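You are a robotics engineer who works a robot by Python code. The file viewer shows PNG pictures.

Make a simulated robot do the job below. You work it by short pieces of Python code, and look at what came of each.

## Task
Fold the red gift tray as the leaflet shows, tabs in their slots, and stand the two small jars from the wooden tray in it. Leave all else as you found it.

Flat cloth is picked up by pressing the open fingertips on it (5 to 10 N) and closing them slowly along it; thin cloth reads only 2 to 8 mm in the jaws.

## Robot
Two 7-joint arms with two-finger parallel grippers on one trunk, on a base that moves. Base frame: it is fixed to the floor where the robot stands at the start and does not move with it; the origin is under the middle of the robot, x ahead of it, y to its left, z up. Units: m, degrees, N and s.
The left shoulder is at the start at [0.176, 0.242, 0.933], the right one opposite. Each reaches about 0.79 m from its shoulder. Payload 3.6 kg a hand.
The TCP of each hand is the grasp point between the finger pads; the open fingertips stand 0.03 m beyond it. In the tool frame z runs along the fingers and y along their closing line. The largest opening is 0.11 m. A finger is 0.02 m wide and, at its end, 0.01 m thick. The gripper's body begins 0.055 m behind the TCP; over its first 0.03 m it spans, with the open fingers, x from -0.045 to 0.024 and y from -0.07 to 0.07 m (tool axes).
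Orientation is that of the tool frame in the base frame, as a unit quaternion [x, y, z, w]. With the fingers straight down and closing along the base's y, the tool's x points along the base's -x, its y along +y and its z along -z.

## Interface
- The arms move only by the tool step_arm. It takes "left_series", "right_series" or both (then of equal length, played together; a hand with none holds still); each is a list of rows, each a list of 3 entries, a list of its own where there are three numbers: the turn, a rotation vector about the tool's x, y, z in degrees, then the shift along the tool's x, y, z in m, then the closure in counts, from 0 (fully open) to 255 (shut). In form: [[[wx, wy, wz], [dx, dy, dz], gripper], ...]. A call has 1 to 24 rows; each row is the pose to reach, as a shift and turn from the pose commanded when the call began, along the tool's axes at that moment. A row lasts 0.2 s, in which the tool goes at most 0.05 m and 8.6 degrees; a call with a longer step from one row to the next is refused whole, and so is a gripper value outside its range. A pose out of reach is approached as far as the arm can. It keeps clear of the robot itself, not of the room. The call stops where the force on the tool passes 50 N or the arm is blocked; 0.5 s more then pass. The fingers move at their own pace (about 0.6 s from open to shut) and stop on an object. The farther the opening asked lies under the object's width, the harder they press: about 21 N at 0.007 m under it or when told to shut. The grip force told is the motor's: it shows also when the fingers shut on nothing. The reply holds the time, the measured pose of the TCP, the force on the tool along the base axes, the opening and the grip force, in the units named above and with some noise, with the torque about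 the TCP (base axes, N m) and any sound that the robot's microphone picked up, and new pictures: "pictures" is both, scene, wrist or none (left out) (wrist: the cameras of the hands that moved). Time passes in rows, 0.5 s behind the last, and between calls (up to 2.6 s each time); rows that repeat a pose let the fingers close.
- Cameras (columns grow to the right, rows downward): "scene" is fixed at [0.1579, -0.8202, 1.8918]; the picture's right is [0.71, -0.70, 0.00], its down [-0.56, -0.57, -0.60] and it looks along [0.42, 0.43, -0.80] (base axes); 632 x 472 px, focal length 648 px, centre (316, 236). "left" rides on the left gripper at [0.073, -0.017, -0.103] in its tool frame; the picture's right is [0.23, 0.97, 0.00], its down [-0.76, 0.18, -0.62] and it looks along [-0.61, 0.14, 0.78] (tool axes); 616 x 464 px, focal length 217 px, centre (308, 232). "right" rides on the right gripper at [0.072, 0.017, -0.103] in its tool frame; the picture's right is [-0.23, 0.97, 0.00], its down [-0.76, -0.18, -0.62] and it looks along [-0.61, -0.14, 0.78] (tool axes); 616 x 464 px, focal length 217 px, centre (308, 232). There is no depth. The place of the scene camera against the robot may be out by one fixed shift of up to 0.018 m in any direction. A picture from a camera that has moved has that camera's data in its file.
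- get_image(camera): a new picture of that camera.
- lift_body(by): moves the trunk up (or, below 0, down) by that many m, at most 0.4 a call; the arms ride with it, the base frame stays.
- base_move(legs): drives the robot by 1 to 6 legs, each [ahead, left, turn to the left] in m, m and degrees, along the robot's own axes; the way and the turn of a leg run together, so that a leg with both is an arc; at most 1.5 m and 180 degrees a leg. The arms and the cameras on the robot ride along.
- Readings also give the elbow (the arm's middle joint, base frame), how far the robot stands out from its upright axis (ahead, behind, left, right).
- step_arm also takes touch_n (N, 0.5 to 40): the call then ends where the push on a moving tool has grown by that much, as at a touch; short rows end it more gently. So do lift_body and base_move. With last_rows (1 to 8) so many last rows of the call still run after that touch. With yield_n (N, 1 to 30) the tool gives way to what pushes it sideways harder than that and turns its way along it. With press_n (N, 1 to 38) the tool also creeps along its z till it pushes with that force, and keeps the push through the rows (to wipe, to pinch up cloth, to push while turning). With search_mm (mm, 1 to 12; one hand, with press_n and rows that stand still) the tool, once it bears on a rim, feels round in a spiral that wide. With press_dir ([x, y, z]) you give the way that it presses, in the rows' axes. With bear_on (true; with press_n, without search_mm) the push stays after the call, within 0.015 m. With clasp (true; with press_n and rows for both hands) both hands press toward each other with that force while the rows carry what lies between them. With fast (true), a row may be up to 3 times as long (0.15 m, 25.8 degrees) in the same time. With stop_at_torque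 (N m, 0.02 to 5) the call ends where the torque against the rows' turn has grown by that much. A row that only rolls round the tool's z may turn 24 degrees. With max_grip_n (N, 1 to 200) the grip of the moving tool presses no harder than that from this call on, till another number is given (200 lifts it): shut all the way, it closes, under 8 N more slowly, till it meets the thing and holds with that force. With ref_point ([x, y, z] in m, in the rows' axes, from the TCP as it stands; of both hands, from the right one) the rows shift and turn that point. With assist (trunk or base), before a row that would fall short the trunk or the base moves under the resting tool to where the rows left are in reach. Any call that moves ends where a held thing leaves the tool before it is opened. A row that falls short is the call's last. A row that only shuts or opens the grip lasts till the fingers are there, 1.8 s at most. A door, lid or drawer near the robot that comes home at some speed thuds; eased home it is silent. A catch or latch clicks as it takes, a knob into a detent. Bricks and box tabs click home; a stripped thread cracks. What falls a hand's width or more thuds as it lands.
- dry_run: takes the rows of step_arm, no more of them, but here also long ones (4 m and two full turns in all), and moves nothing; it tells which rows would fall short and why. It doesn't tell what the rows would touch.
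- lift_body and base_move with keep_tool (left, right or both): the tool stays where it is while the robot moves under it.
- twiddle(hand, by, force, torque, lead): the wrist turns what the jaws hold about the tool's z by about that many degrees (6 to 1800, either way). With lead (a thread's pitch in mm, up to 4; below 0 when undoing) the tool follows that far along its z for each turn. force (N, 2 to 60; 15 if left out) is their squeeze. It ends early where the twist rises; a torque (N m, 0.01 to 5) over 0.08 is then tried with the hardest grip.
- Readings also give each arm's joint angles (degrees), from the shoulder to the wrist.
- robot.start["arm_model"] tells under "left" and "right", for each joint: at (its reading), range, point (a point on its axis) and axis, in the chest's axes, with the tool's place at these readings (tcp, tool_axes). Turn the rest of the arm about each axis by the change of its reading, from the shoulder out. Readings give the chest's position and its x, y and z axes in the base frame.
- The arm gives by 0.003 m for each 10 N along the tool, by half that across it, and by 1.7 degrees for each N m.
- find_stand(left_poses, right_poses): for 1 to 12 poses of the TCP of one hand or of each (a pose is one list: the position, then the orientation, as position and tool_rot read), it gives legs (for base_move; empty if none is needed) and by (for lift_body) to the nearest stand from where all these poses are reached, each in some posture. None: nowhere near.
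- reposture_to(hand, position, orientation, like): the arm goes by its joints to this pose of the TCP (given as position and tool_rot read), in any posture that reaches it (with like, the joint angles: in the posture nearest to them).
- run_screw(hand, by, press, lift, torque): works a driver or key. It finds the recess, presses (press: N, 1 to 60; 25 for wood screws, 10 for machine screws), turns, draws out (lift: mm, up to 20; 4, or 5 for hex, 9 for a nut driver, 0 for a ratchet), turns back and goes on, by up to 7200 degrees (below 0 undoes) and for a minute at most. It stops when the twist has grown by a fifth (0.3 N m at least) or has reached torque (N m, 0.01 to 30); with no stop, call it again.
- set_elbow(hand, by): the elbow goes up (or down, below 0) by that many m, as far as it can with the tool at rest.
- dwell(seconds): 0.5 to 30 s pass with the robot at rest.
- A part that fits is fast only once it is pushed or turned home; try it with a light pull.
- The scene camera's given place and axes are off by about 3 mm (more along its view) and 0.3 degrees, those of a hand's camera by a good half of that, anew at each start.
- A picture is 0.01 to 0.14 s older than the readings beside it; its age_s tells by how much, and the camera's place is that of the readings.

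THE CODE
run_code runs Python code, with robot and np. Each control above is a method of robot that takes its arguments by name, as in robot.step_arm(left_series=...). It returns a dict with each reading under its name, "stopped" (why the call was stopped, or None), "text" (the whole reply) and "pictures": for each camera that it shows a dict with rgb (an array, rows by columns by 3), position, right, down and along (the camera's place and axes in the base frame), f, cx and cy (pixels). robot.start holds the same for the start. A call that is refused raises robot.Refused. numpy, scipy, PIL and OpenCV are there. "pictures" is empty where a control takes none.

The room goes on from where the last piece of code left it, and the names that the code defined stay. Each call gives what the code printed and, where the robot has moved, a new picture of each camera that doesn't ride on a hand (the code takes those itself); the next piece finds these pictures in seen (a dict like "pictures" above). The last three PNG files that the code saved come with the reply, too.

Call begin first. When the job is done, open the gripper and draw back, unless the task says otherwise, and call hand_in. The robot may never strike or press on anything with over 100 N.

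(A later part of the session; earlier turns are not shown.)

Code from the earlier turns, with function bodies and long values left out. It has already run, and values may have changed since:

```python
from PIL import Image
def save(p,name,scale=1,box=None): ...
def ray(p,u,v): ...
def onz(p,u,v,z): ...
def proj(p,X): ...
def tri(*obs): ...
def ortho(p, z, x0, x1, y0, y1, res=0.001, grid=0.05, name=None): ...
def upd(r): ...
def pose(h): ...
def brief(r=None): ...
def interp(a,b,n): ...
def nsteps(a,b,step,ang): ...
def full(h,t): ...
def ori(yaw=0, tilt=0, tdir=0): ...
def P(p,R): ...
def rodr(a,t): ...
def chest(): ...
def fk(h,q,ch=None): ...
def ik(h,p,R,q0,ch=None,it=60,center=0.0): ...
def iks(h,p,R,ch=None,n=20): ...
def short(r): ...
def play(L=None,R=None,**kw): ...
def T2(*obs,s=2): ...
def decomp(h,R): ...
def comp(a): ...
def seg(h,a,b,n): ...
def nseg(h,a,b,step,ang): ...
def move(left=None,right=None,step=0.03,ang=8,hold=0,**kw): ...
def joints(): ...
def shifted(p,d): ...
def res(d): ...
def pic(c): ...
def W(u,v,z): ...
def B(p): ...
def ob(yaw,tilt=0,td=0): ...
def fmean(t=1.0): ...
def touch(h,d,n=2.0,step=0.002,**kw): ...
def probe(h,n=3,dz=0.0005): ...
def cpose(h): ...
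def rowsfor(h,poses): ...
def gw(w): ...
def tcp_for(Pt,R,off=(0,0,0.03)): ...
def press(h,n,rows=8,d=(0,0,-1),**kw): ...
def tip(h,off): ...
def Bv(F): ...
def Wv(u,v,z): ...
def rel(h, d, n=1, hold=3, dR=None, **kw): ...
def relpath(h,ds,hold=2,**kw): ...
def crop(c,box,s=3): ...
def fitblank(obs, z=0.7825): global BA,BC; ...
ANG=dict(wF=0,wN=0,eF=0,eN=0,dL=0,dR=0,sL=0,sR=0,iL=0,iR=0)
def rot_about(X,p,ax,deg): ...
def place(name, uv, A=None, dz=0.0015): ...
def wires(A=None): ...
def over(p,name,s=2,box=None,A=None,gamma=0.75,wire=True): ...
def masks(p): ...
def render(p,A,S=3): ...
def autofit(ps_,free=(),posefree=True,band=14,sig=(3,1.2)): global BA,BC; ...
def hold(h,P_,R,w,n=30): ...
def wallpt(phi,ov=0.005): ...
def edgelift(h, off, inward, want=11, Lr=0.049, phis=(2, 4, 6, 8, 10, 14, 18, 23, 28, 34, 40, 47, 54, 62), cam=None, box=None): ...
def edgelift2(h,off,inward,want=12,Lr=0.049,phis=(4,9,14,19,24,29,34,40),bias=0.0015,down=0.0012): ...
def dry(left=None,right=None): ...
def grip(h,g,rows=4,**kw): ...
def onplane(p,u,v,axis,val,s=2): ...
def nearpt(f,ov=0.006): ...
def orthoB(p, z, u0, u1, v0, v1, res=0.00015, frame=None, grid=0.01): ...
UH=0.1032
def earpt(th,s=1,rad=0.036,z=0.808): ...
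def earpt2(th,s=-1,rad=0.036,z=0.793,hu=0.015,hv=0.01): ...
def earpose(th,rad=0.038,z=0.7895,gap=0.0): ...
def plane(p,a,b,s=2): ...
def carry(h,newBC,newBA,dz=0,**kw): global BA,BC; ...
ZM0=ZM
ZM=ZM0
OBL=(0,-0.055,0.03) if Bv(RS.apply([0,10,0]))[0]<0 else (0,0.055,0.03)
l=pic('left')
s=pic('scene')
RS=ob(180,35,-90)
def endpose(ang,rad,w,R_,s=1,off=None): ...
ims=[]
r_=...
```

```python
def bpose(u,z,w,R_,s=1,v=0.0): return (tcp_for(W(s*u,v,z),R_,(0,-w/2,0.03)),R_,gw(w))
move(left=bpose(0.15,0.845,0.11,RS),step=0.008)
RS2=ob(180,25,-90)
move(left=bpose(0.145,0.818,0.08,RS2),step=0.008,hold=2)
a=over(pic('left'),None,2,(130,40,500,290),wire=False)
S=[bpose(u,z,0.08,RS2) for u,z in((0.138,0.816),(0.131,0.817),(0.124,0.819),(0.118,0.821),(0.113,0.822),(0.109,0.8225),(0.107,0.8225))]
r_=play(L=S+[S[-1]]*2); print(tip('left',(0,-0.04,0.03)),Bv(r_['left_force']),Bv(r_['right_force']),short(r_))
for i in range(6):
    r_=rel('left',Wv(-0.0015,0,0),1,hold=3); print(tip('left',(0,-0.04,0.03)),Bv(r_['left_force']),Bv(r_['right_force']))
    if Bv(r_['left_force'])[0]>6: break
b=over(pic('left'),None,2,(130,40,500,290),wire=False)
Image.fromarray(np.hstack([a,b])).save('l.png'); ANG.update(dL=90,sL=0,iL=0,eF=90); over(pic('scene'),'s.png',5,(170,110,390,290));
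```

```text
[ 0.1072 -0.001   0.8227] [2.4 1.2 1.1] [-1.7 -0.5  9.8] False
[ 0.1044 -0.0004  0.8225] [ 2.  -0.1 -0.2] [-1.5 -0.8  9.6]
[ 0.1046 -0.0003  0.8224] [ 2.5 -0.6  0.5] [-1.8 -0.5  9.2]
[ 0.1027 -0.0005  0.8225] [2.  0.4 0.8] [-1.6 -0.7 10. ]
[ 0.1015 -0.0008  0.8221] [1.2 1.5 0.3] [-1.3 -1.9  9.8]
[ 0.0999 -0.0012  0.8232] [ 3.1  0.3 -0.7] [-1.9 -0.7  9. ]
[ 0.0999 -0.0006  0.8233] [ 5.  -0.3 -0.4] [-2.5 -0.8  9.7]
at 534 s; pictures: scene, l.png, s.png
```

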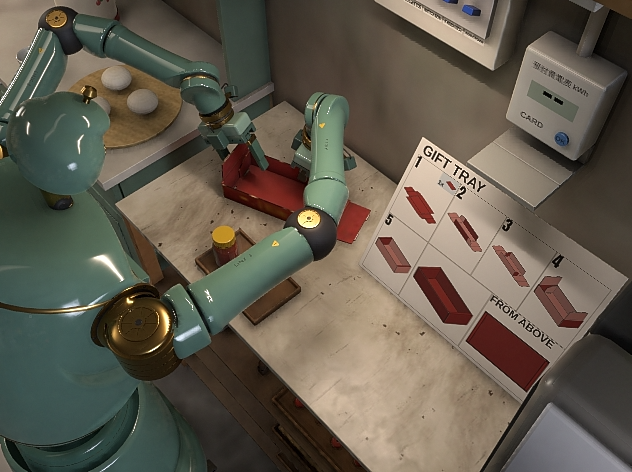

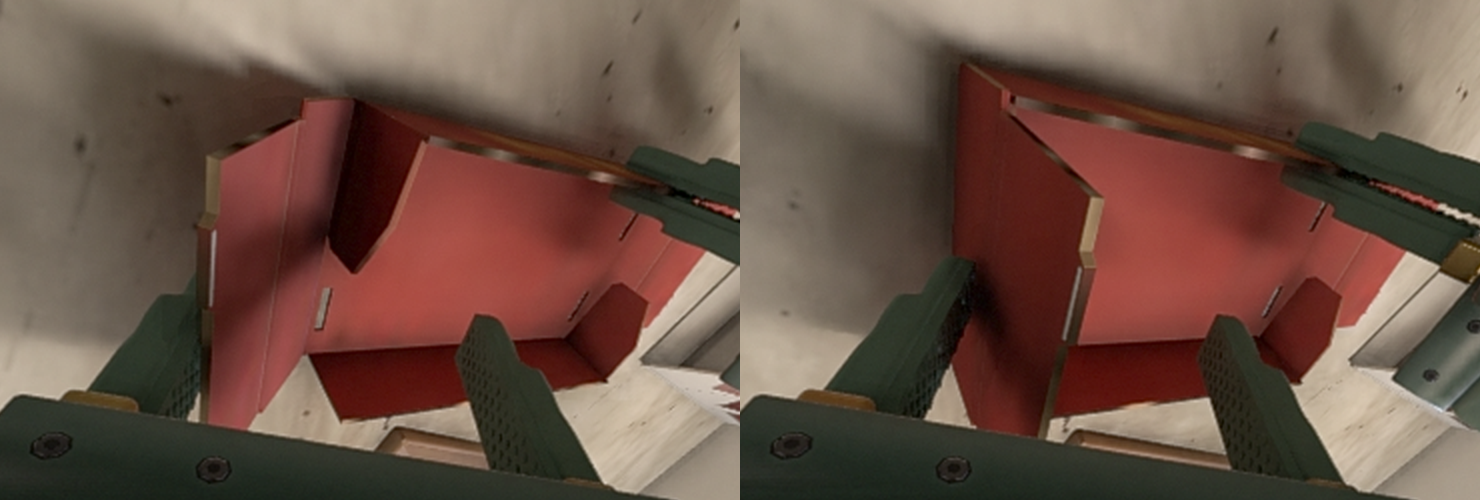

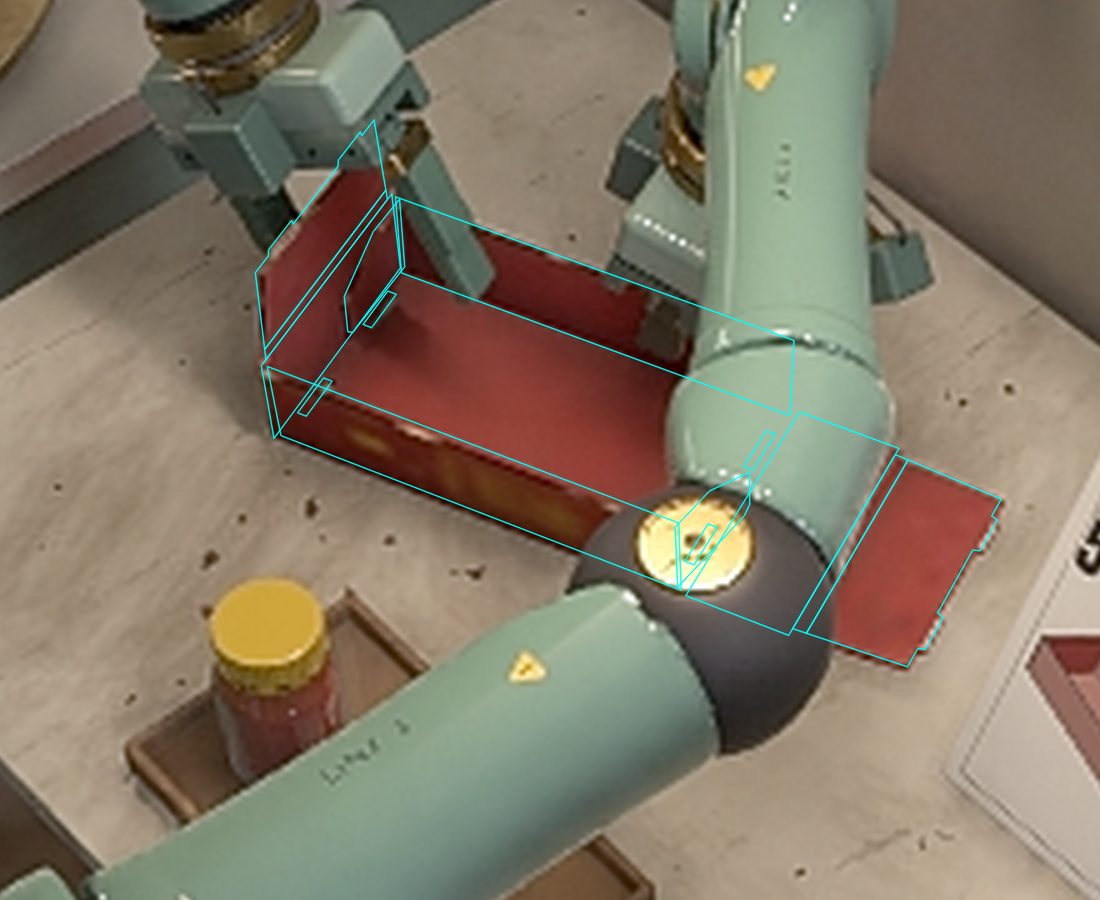

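```python
move(left=bpose(0.15,0.815,0.08,RS2),step=0.008)
p,R_=pose('left'); rel('left',-R_.apply([0,0,0.03])+Wv(0.005,0,0),3,hold=0)
ANG.update(dL=57); l=pic('left'); a=over(l,None,2,(0,0,616,300))
move(left=(W(0.15,0,0.95),ob(180,15,-90),0)); joints()
rel('right',[0,0,0.03],4,hold=0)
r_=carry('right',[0.755,-0.014],-12,step=0.01,ang=4,hold=1); brief(r_)
r_=touch('right',[0,0,-0.035],5,0.002); brief(r_)
grip('right',gw(0.03))
p,R_=pose('right'); rel('right',-R_.apply([0,0,0.06]),4,hold=0)
move(right=(W(-0.15,0.0,0.95),ob(-180,15,90),0)); joints()
l=pic('left'); r=pic('right'); s=pic('scene'); autofit([r],('wN','wF')); autofit([s],('dL',))
over(s,'s.png',5,(170,110,390,290)); over(r,'r.png',2,(0,0,616,300)); Image.fromarray(a).save('l.png')
```

```text
qL [147.7, 36.5, -114.8, 104.4, -81.1, 79.9, 55.5] el [0.5209, 0.3547, 1.1572] 
  qR [111.5, 11.4, -90.0, 56.0, -106.7, 101.1, 83.7] el [0.614, -0.3241, 1.0112]
t=541.4 stop=None
  l p=[0.7064 0.0746 0.9502] F=[0.7, -0.2, -0.2] T=[0.04, -0.01, -0.01] w=0.1099 g=0.0
  r p=[ 0.799  -0.0702  0.8585] F=[0.2, -0.1, -0.7] T=[0.0, -0.03, -0.04] w=0.0018 g=20.9
t=545.1 stop=stopped in row 16 (right hand): the force on the tool changed by as much as was asked; the commanded pose now lies on the row's line, as far along as the tool got
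  l p=[0.7062 0.0746 0.9503] F=[0.6, -0.1, 0.2] T=[-0.01, 0.0, -0.01] w=0.1099 g=0.1
  r p=[ 0.7989 -0.0713  0.832 ] F=[-0.6, -0.6, 1.5] T=[0.15, -0.01, -0.01] w=0.0018 g=21.0
  qL [147.6, 36.6, -114.8, 104.6, -81.2, 79.8, 55.6] el [0.5209, 0.3547, 1.1572] 
  qR [126.5, 36.2, -87.9, 98.6, -103.6, 102.2, 44.2] el [0.5606, -0.4548, 1.0787]
BC [ 0.7543 -0.0146] BA -12.37 {'wN': 90.0, 'wF': 89.2} rms 0.110
BC [ 0.754  -0.0112] BA -12.50 {'dL': 73.2} rms 0.068
at 550 s; pictures: scene, s.png, r.png, l.png
```

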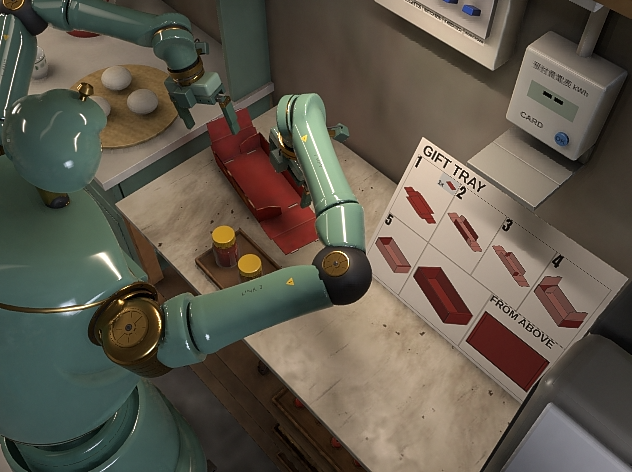

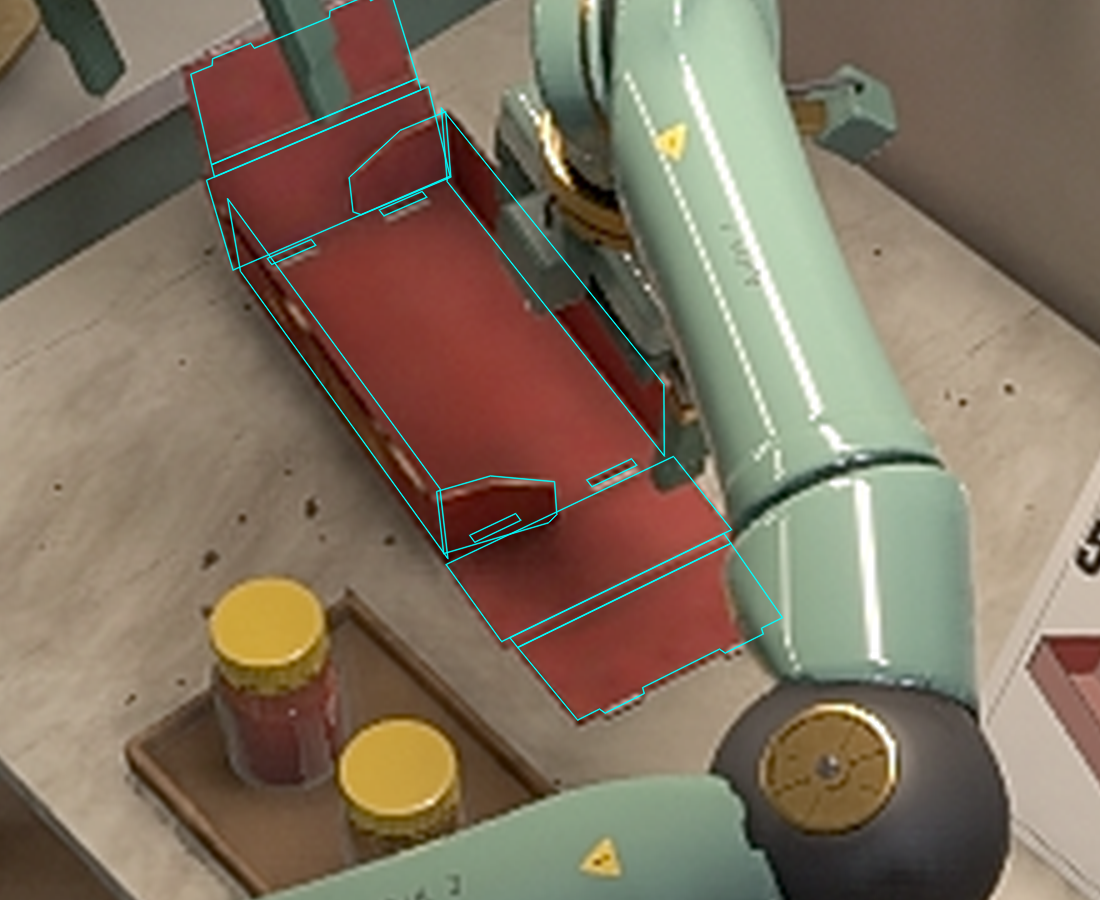

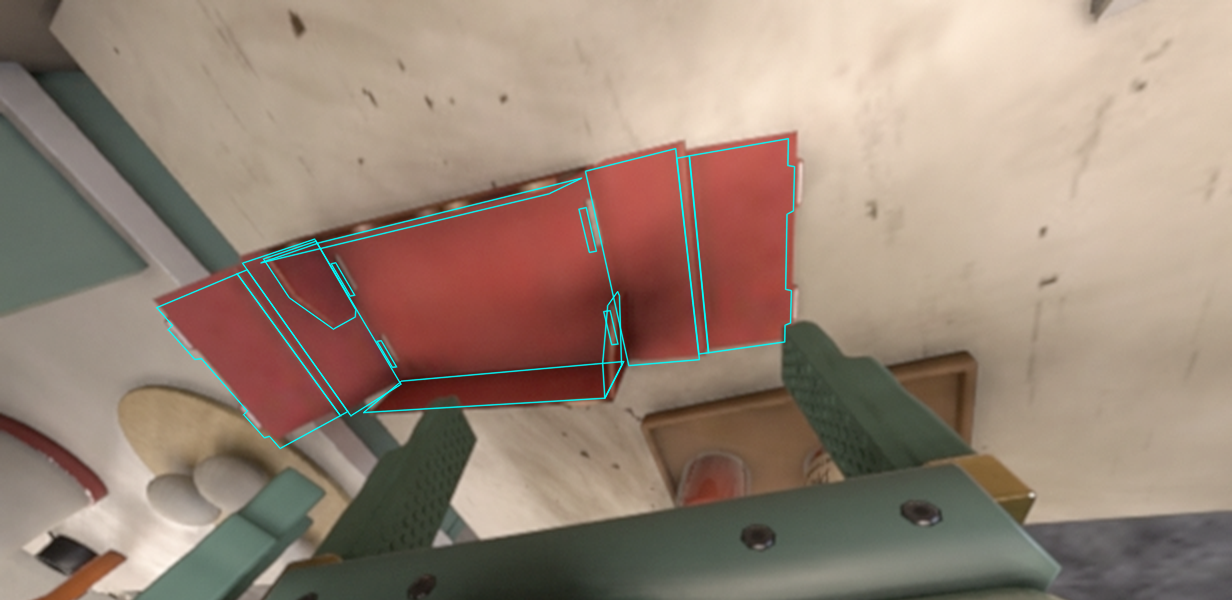

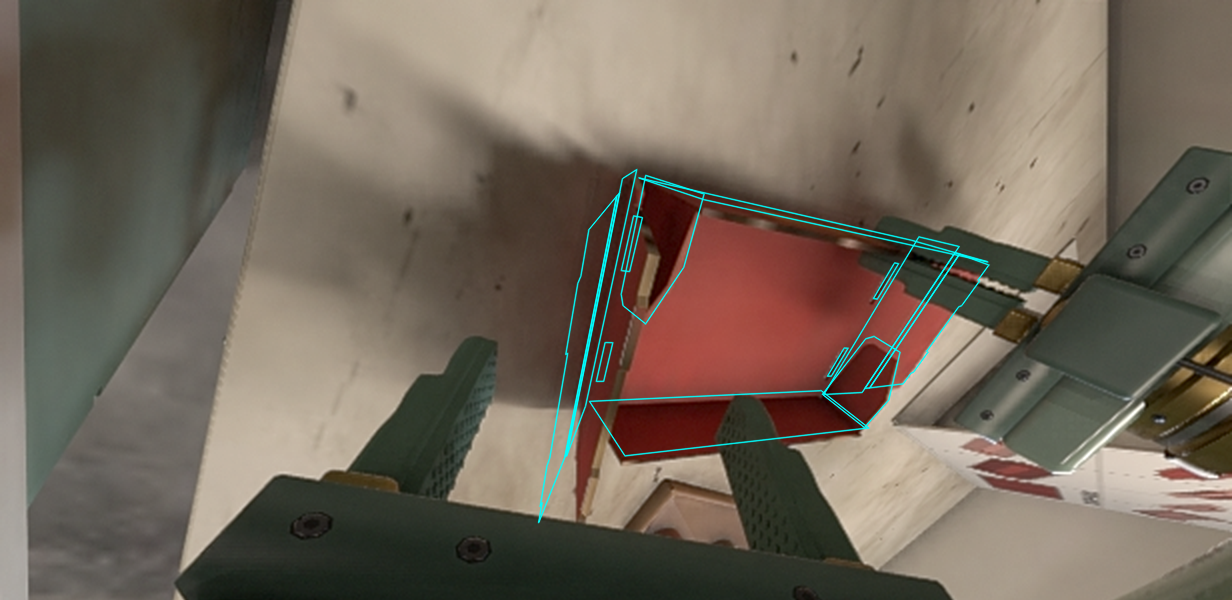

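```python
BC=np.array([0.754,-0.0135]); BA=-12.4; ANG.update(wN=89,wF=89,dL=70)
RP=ob(270,8,-90)
move(left=(W(0.06,-0.05,0.94),RP,gw(0.03)))
r_=move(left=(tcp_for(W(0.035,-0.057,0.85),RP),RP),hold=1); joints()
l=pic('left'); autofit([l],('wN','dL')); a=over(l,None,2,(0,0,616,300))
r_=move(left=(tcp_for(W(0.028,-0.057,0.802),RP),RP),step=0.01,touch_n=4); brief(r_); joints()
b=over(pic('left'),None,2,(0,0,616,300)); Image.fromarray(np.vstack([a,b])).save('l.png')
```

```text
qL [141.7, 23.9, -119.9, 98.9, -79.5, 77.7, 116.4] el [0.5622, 0.2963, 1.1442] 
  qR [126.4, 36.2, -88.0, 98.5, -103.6, 102.2, 44.4] el [0.5623, -0.4518, 1.0792]
BC [ 0.7516 -0.016 ] BA -11.32 {'wN': 107.0, 'dL': 67.4} rms 0.159
t=556.9 stop=None
  l p=[0.702  0.0261 0.8311] F=[-0.4, 0.5, -1.1] T=[0.01, 0.0, -0.01] w=0.0299 g=0.1
  r p=[ 0.7223 -0.1623  0.9498] F=[-0.1, 0.6, -1.0] T=[-0.03, 0.0, -0.03] w=0.1100 g=0.1
  qL [136.3, 22.5, -121.2, 100.3, -82.5, 71.5, 122.1] el [0.5771, 0.289, 1.1227] 
  qR [126.4, 36.2, -88.0, 98.5, -103.6, 102.2, 44.4] el [0.5623, -0.4518, 1.0792]
at 557 s; pictures: scene, l.png
```

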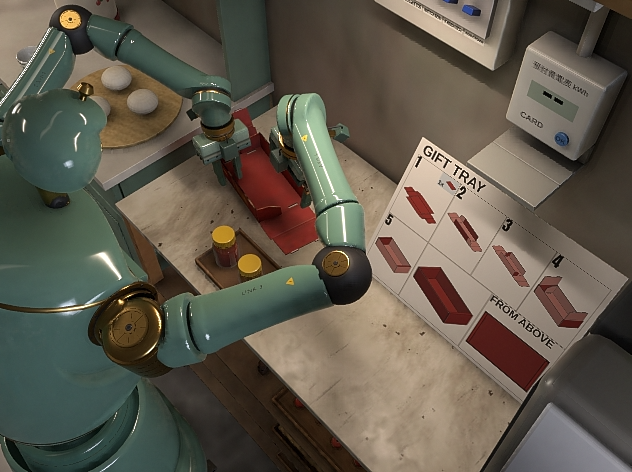

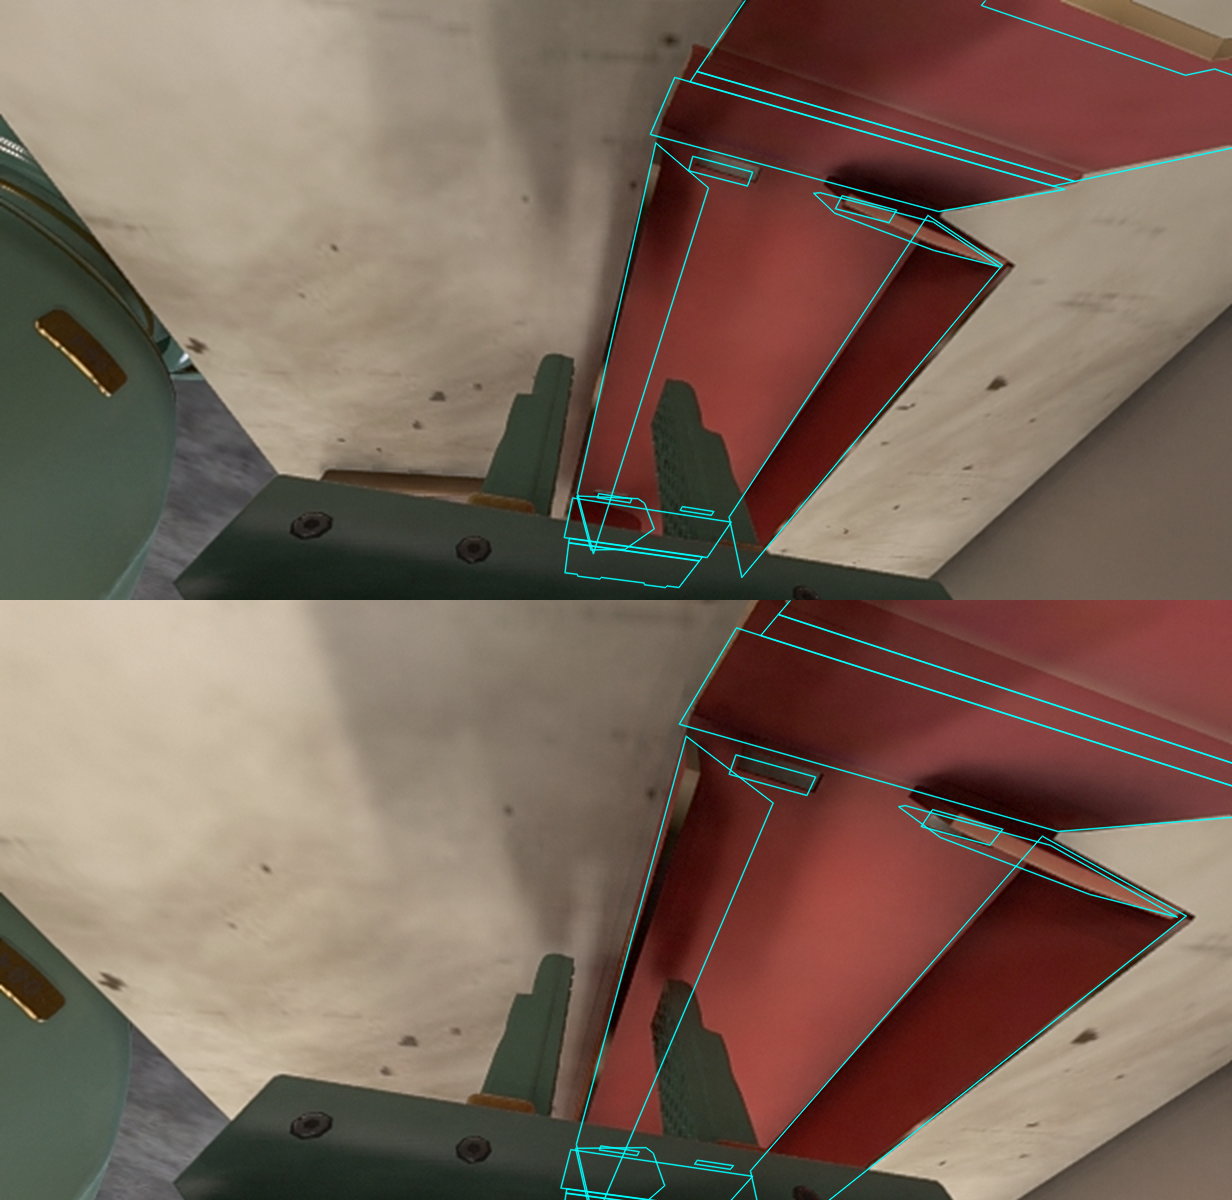

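```python
BC=np.array([0.7535,-0.014]); BA=-12.4; ANG.update(wN=89,wF=89,dL=68)
print(tip('left',(0,0,0.03)))
rel('left',Wv(0,-0.0565-tip('left',(0,0,0.03))[1],0),1,hold=0)
r_=grip('left',255); brief(r_)
rel('left',[0,0,0.058],5)
r=pic('right'); s=pic('scene'); ZM=ZM0+0.058; over(s,'s.png',5,(170,110,390,290)); over(r,'r.png',2,(0,0,616,300)); ZM=ZM0
```

```text
[ 0.0239 -0.059   0.8014]
t=558.7 stop=None
  l p=[0.7045 0.0269 0.8308] F=[-0.4, 0.3, 0.2] T=[0.0, -0.01, 0.05] w=0.0023 g=21.0
  r p=[ 0.7223 -0.1623  0.9498] F=[0.7, -0.5, -1.0] T=[0.0, 0.01, -0.01] w=0.1100 g=0.2
at 560 s; pictures: scene, s.png, r.png
```

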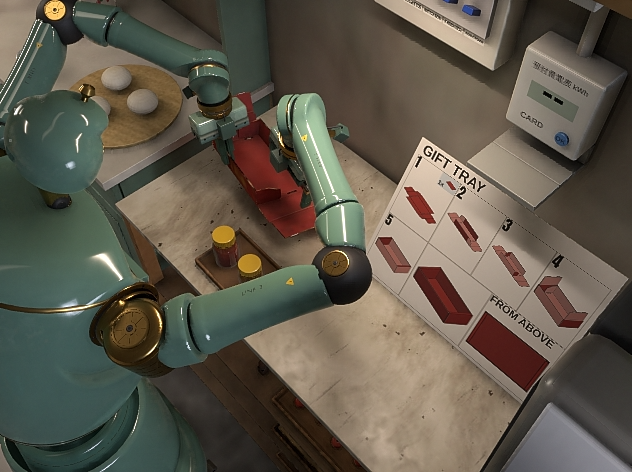

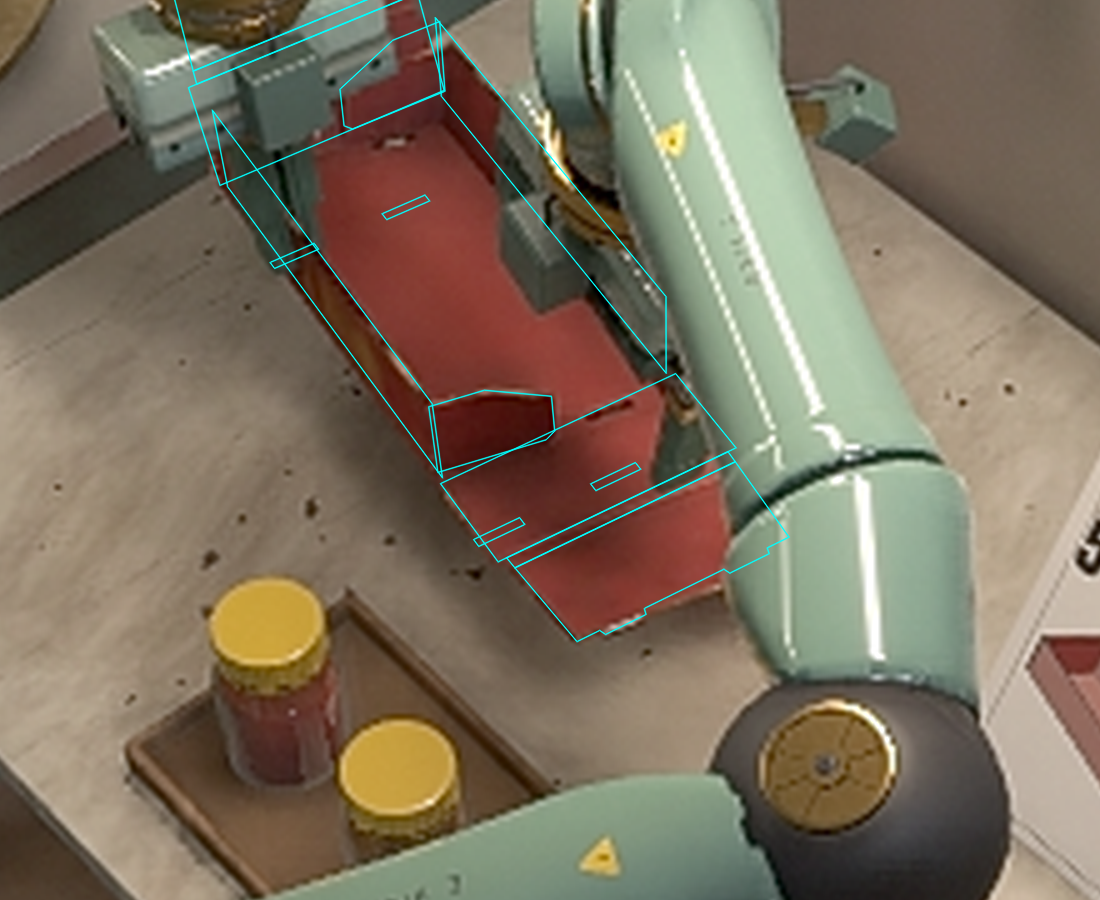

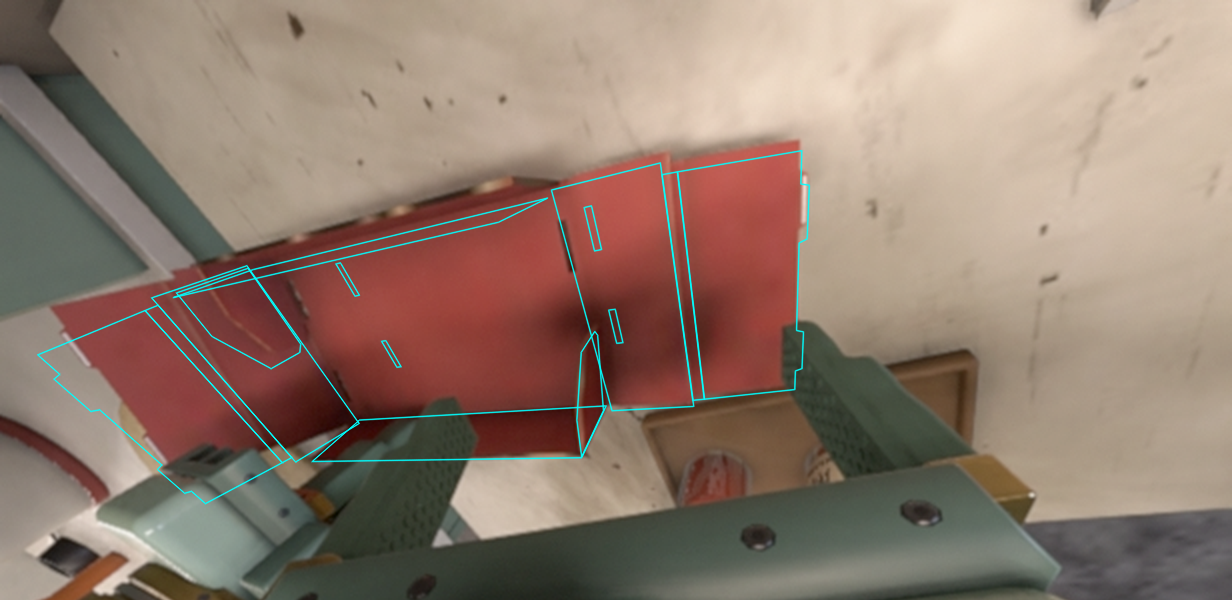

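```python
def bposeR(u,z,w,R_,v=0.008): return (tcp_for(W(-u,v,z),R_,(0,w/2,0.03)),R_,gw(w))
RS=ob(-180,35,90); print(Bv(RS.apply([0,10,0])))
r_=move(right=bposeR(0.24,0.87,0.11,RS)); brief(r_); joints()
r_=move(right=bposeR(0.217,0.815,0.11,RS),step=0.01,touch_n=4)
r_=move(right=bposeR(0.205,0.794,0.11,RS),step=0.01,touch_n=4)
r_=move(right=bposeR(0.185,0.791,0.11,RS),step=0.005,touch_n=3); brief(r_); joints(); print(tip('right',(0,0.055,0.03)))
over(pic('right'),'r.png',2,(0,0,616,300),wire=False); over(pic('scene'),'s.png',4,(170,110,420,330),wire=False);
```

```text
[-8.2 -0.  -5.7]
t=561.5 stop=None
  l p=[0.7037 0.0279 0.8891] F=[-0.5, 0.7, 0.2] T=[0.0, 0.04, 0.03] w=0.0023 g=20.4
  r p=[ 0.716  -0.2221  0.9253] F=[-0.2, -0.3, 0.3] T=[0.02, 0.0, 0.01] w=0.1100 g=0.1
  qL [144.0, 22.4, -120.0, 98.2, -76.7, 78.2, 116.3] el [0.5593, 0.2888, 1.1487] 
  qR [113.4, 56.6, -78.6, 108.6, -93.6, 83.7, 40.2] el [0.5016, -0.5336, 1.016]
t=567.1 stop=None
  l p=[0.7037 0.0274 0.8891] F=[-0.9, -0.4, 0.0] T=[0.04, -0.03, -0.02] w=0.0023 g=20.8
  r p=[ 0.7291 -0.1679  0.8464] F=[0.0, 0.0, 0.5] T=[0.0, -0.02, -0.01] w=0.1100 g=0.1
  qL [143.9, 22.4, -120.0, 98.2, -76.7, 78.2, 116.3] el [0.5593, 0.2875, 1.1502] 
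  qR [104.5, 48.5, -81.8, 107.9, -101.3, 73.2, 48.7] el [0.5296, -0.5061, 0.9848]
[-0.184   0.0094  0.7906]
at 567 s; pictures: scene, r.png, s.png
```

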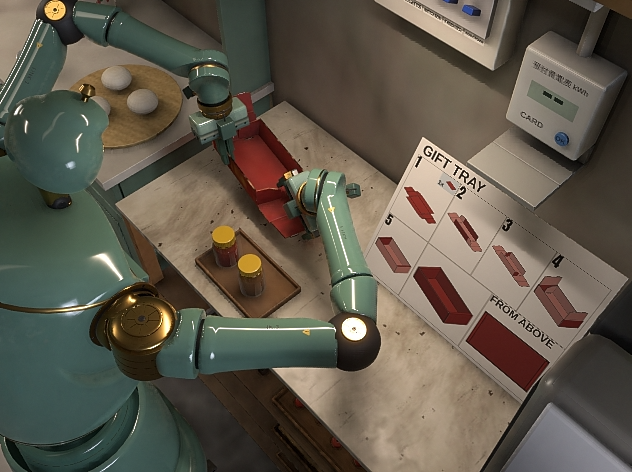

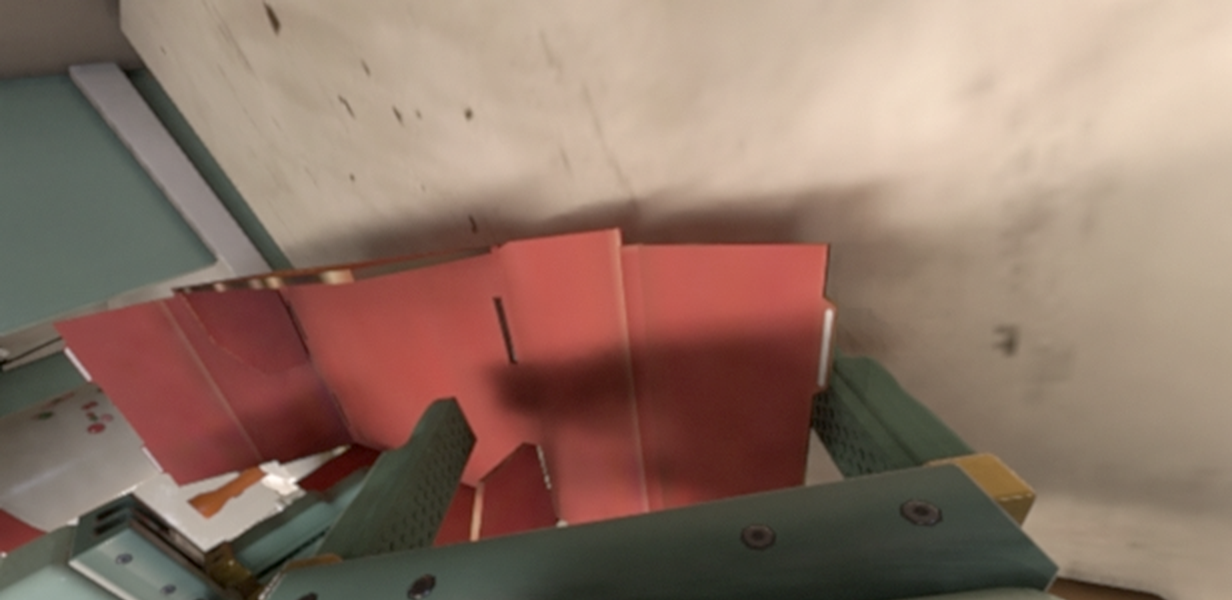

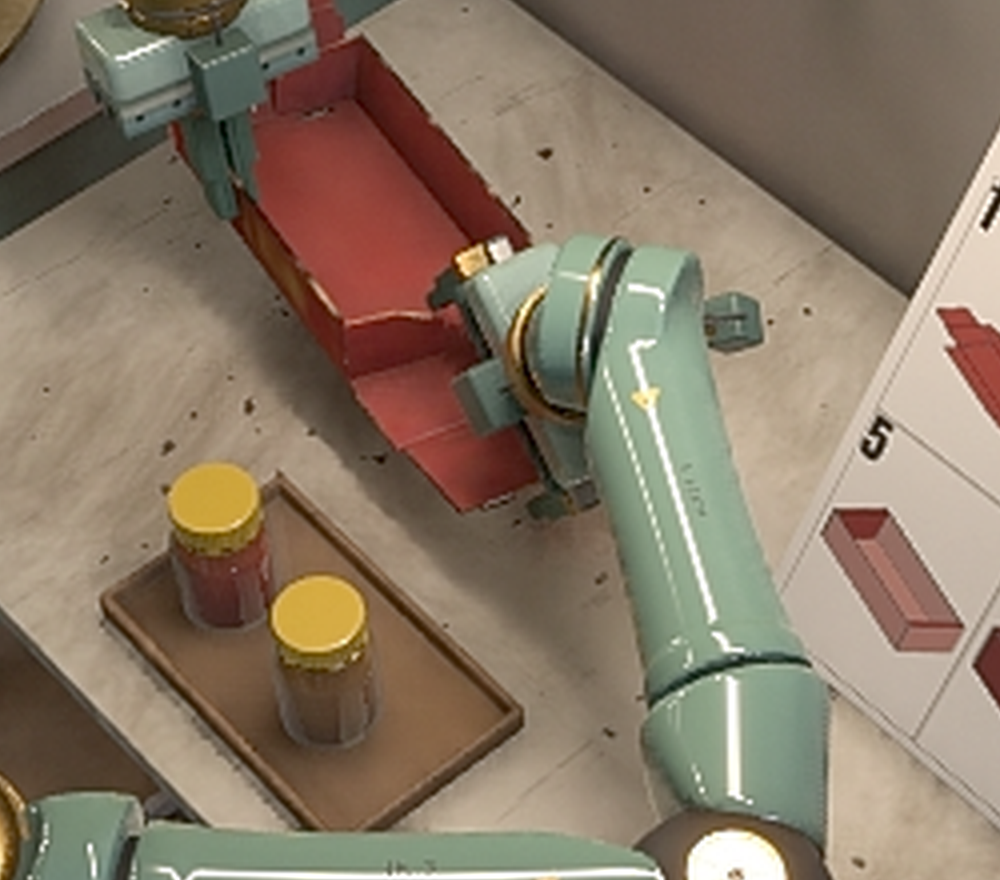

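```python
r_=rel('left',[0,0,-0.040],12,hold=2); print(Bv(r_['left_force']),Bv(r_['right_force']))
r_=rel('left',[0,0,-0.014],7,hold=2); print(Bv(r_['left_force']),Bv(r_['right_force']))
for i in range(9):
    r_=rel('left',[0,0,-0.0015],1,hold=3); print(tip('left',(0,0,0.03)),Bv(r_['left_force']),Bv(r_['right_force']))
    if r_['left_force'][2]>9: break
ANG.update(dR=13,sR=3,iR=3); s=pic('scene'); r=pic('right'); autofit([s],('dR','dL')); autofit([r],('dR','iR','dL'))
over(r,'r.png',2,(0,0,616,300)); over(s,'s.png',5,(170,110,390,290));
```

```text
[ 0.3 -0.7  1. ] [-0.9  0.4 -1.9]
[-0.  -0.5 -0.7] [ 0.1  0.5 -1.2]
[ 0.024  -0.0559  0.8039] [ 0.9 -0.4  0.8] [-1.7  0.4  0.2]
[ 0.0241 -0.0561  0.8029] [ 1.6 -0.7  0.6] [-2.3  0.4 -0.3]
[ 0.0239 -0.0564  0.8027] [-0.3  0.1  2.7] [-1.6 -0.5 -0.3]
[ 0.0239 -0.0565  0.8027] [2.  0.8 6.2] [-1.1  0.2  0.2]
[ 0.0239 -0.0565  0.8026] [ 1.8  1.  11.1] [-0.3 -0.  -1. ]
BC [ 0.754  -0.0091] BA -11.39 {'dR': 9.2, 'dL': 75.2} rms 0.113
BC [ 0.7566 -0.0135] BA -11.67 {'dR': 11.8, 'iR': 11.8, 'dL': 63.7} rms 0.158
at 576 s; pictures: scene, r.png, s.png
```

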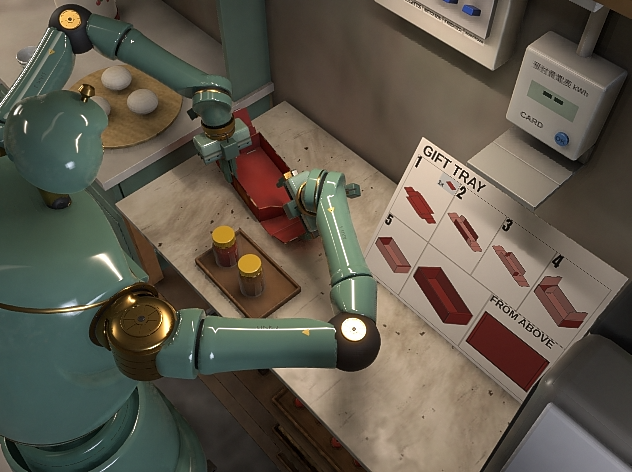

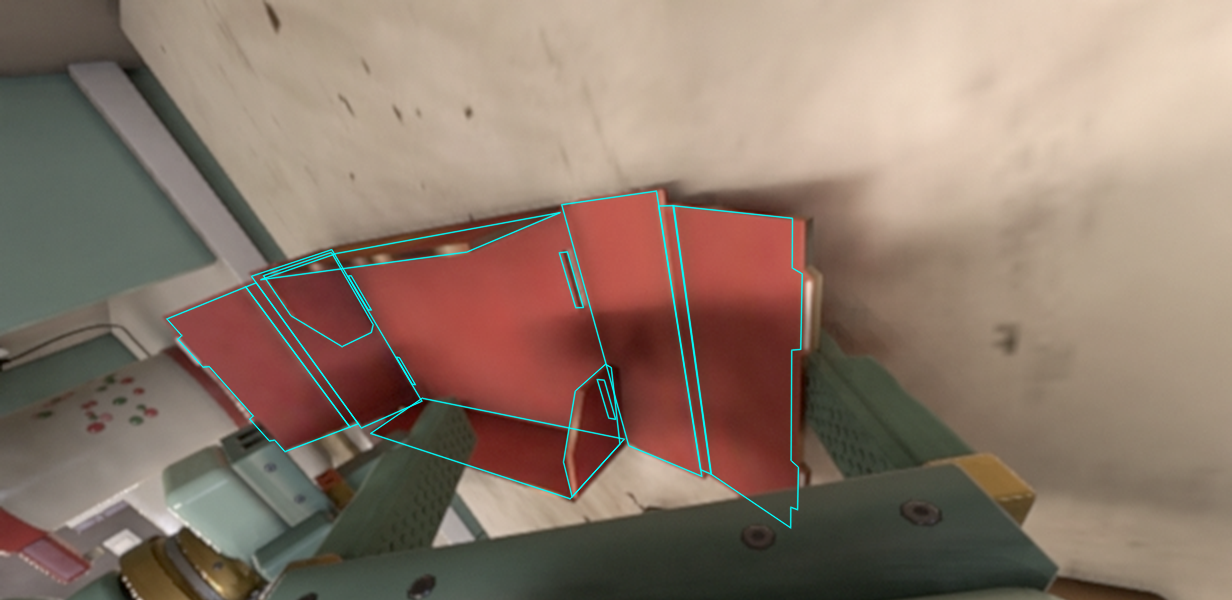

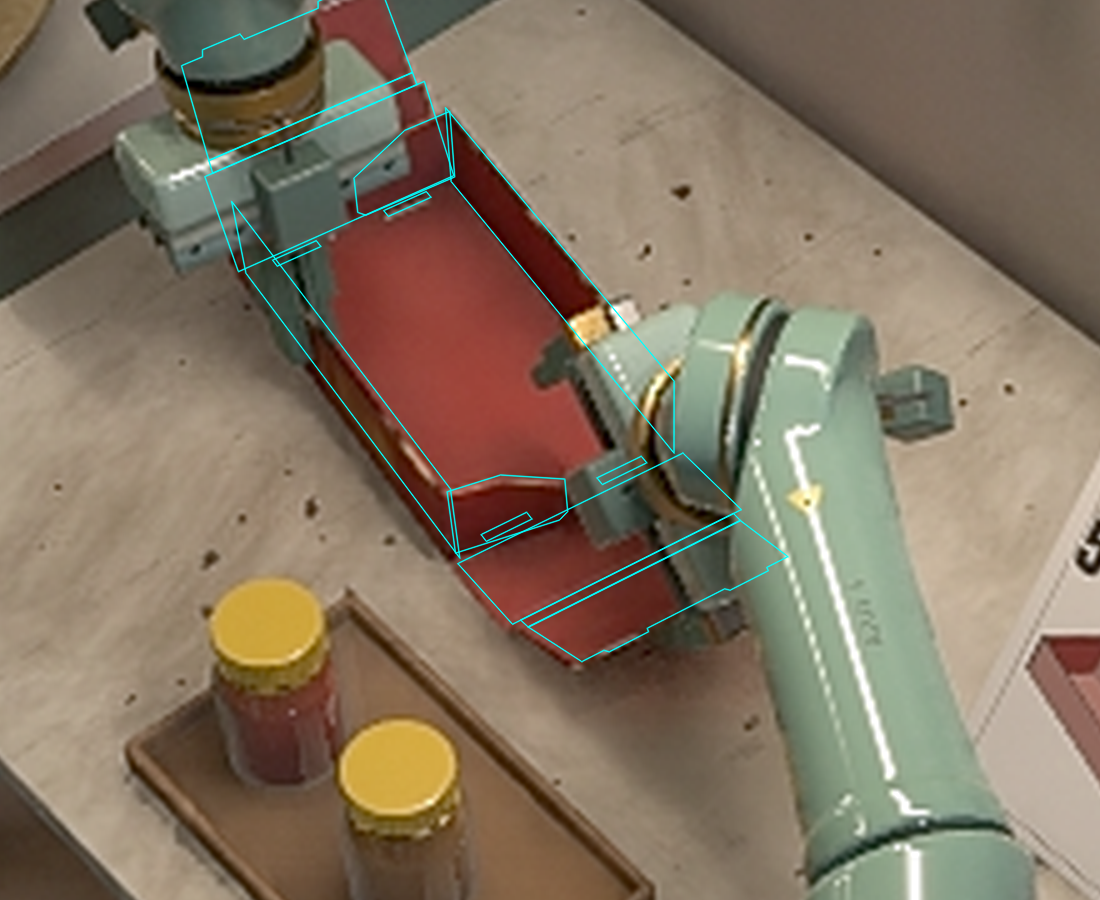

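```python
BC=np.array([0.756,-0.013]); BA=-11.7
RS=ob(-180,35,90)
def endposeR(ang,rad,w,R_):
    a=np.radians(ang); return bposeR(UH+rad*np.cos(a),ZM+rad*np.sin(a),w,R_,v=0.005)
ims=[]; ok=True
for angs,rad,w in (([10,13,16,19,22,25],0.080,0.11),([29,33,37,41,45],0.078,0.11),([49,53,57,61,65],0.076,0.11),([69,73],0.074,0.11)):
    S=[endposeR(a,rad,w,RS) for a in angs]
    r_=play(R=S+[S[-1]]*2); print(angs[-1],tip('right',(0,w/2,0.03)),Bv(r_['right_force']),Bv(r_['left_force']),r_['stopped'],short(r_))
    ims.append(over(pic('right'),None,2,(110,40,480,290),wire=False))
    if np.linalg.norm(r_['right_force'])>7 or short(r_): ok=False; break
if ok:
    move(right=bposeR(0.155,0.84,0.11,RS,0.003),step=0.008)
    RS2=ob(-180,25,90)
    move(right=bposeR(0.152,0.815,0.07,RS2,0),step=0.008,hold=2)
    ims.append(over(pic('right'),None,2,(110,40,480,290),wire=False))
    S=[bposeR(u,z,0.07,RS2,0) for u,z in((0.145,0.813),(0.138,0.815),(0.131,0.817),(0.124,0.819),(0.118,0.821),(0.113,0.822),(0.109,0.8225),(0.107,0.8225))]
    r_=play(R=S+[S[-1]]*2); print(tip('right',(0,0.035,0.03)),Bv(r_['right_force']),Bv(r_['left_force']),short(r_))
    for i in range(7):
        r_=rel('right',Wv(0.0015,0,0),1,hold=3); print(tip('right',(0,0.035,0.03)),Bv(r_['right_force']),Bv(r_['left_force']))
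        if Bv(r_['right_force'])[0]<-5: break
    ims.append(over(pic('right'),None,2,(110,40,480,290),wire=False))
while len(ims)<6: ims.append(ims[-1]*0)
Image.fromarray(np.vstack([np.hstack(ims[:2]),np.hstack(ims[2:4]),np.hstack(ims[4:])])).save('r.png')
```

```text
25 [-0.1756  0.003   0.8139] [-1.1  0.  -1. ] [ 2.3 -2.4  9.4] None False
45 [-0.1598  0.0071  0.8375] [-1.8  0.4 -0.3] [ 0.7  0.4 10.7] None False
65 [-0.1339  0.0033  0.8505] [-0.4  0.4 -0.5] [1.3 0.3 9.9] None False
73 [-0.1267  0.0049  0.8525] [-1.3  1.  -0.5] [ 0.8 -0.8  8.8] None False
[-0.1075  0.002   0.8235] [-3.3 -0.1 -0.3] [ 1.2 -0.6  8.4] False
[-0.1062  0.0013  0.8226] [-5.2  1.3  0. ] [ 1.   0.3 10.1]
at 588 s; pictures: scene, r.png
```

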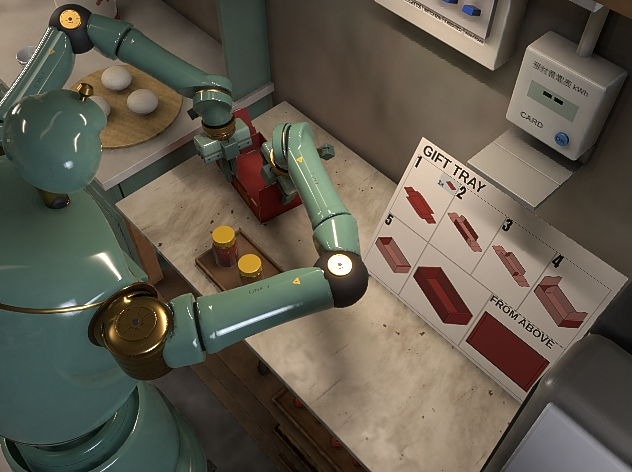

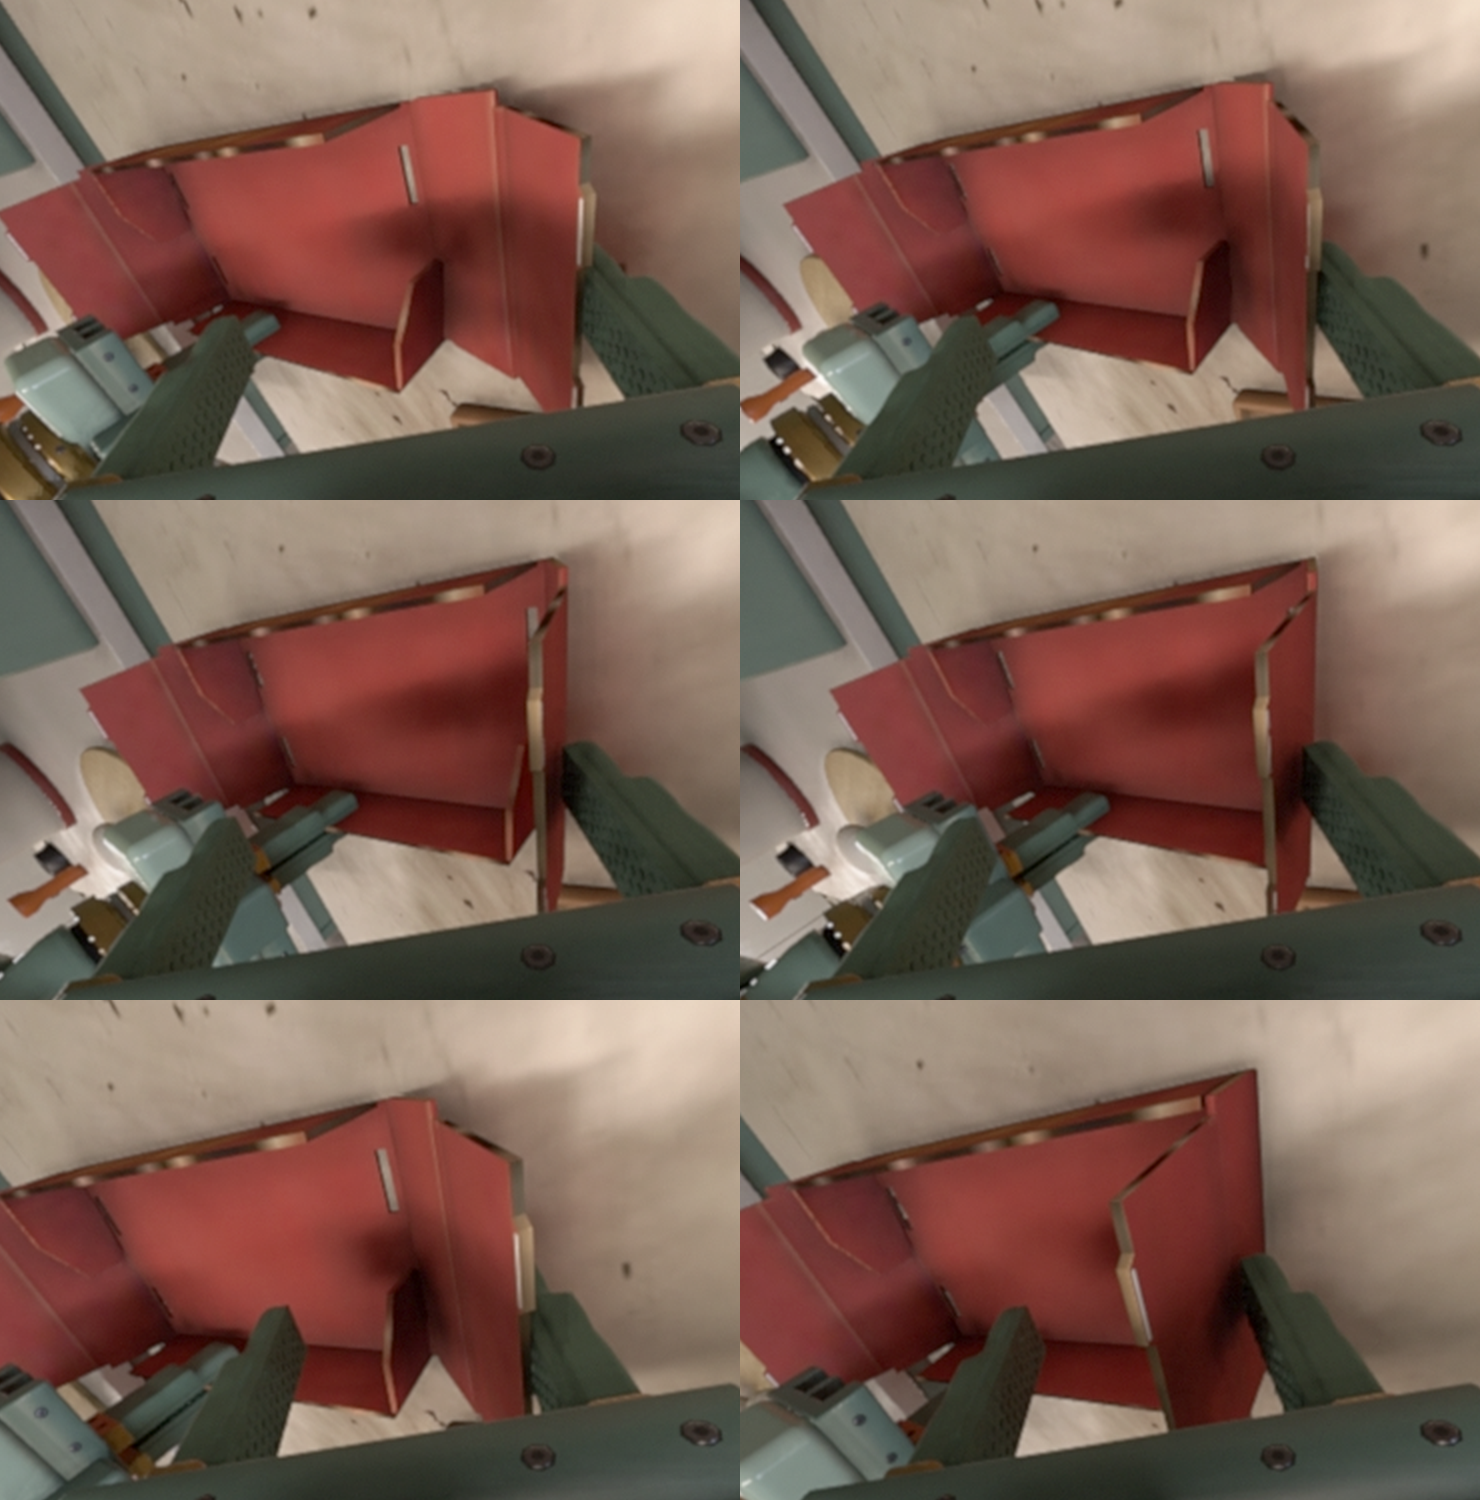

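```python
move(right=bposeR(0.15,0.815,0.07,RS2,0),step=0.008)
move(right=bposeR(0.175,0.86,0.11,RS2,0),step=0.01)
move(right=bposeR(0.21,0.91,0.11,RS2,0),step=0.02)
rel('left',[0,0,0.003],1,hold=0); grip('left',gw(0.02))
rel('left',Wv(0.036,0,0),4,hold=0); grip('left',255)
for i in range(6):
    r_=rel('left',[0,0,-0.0015],1,hold=3)
    if r_['left_force'][2]>7: break
print(tip('left',(0,0,0.03)),Bv(r_['left_force']))
RV=ob(-180)
def apose(h,sA,z,w,R_,v=0.0):
    # sA: distance of the inner finger's pad from the tray's middle
    sg=1 if h=='left' else -1
    return (tcp_for(W(sg*sA,v,z),R_,(0,sg*w/2,0.03)),R_,gw(w))
r_=move(right=apose('right',0.17,0.91,0.052,RV),hold=2)
r=pic('right'); ANG.update(dR=68,sR=0,iR=0,eN=88); autofit([r],('dR','iR')); over(r,'r.png',2,(0,0,616,300)); joints()
over(pic('scene'),'s.png',5,(170,110,390,290));
```

```text
[ 0.0604 -0.0578  0.8002] [ 3.9 -1.4  7.4]
BC [ 0.7564 -0.0113] BA -12.24 {'dR': 51.2, 'iR': 14.9} rms 0.144
  qL [136.5, 26.4, -124.4, 99.7, -81.7, 70.6, 116.6] el [0.5664, 0.3081, 1.1274] 
  qR [131.7, 35.1, -97.8, 97.5, -108.8, 113.0, 36.4] el [0.553, -0.4463, 1.1058]
at 601 s; pictures: scene, r.png, s.png
```

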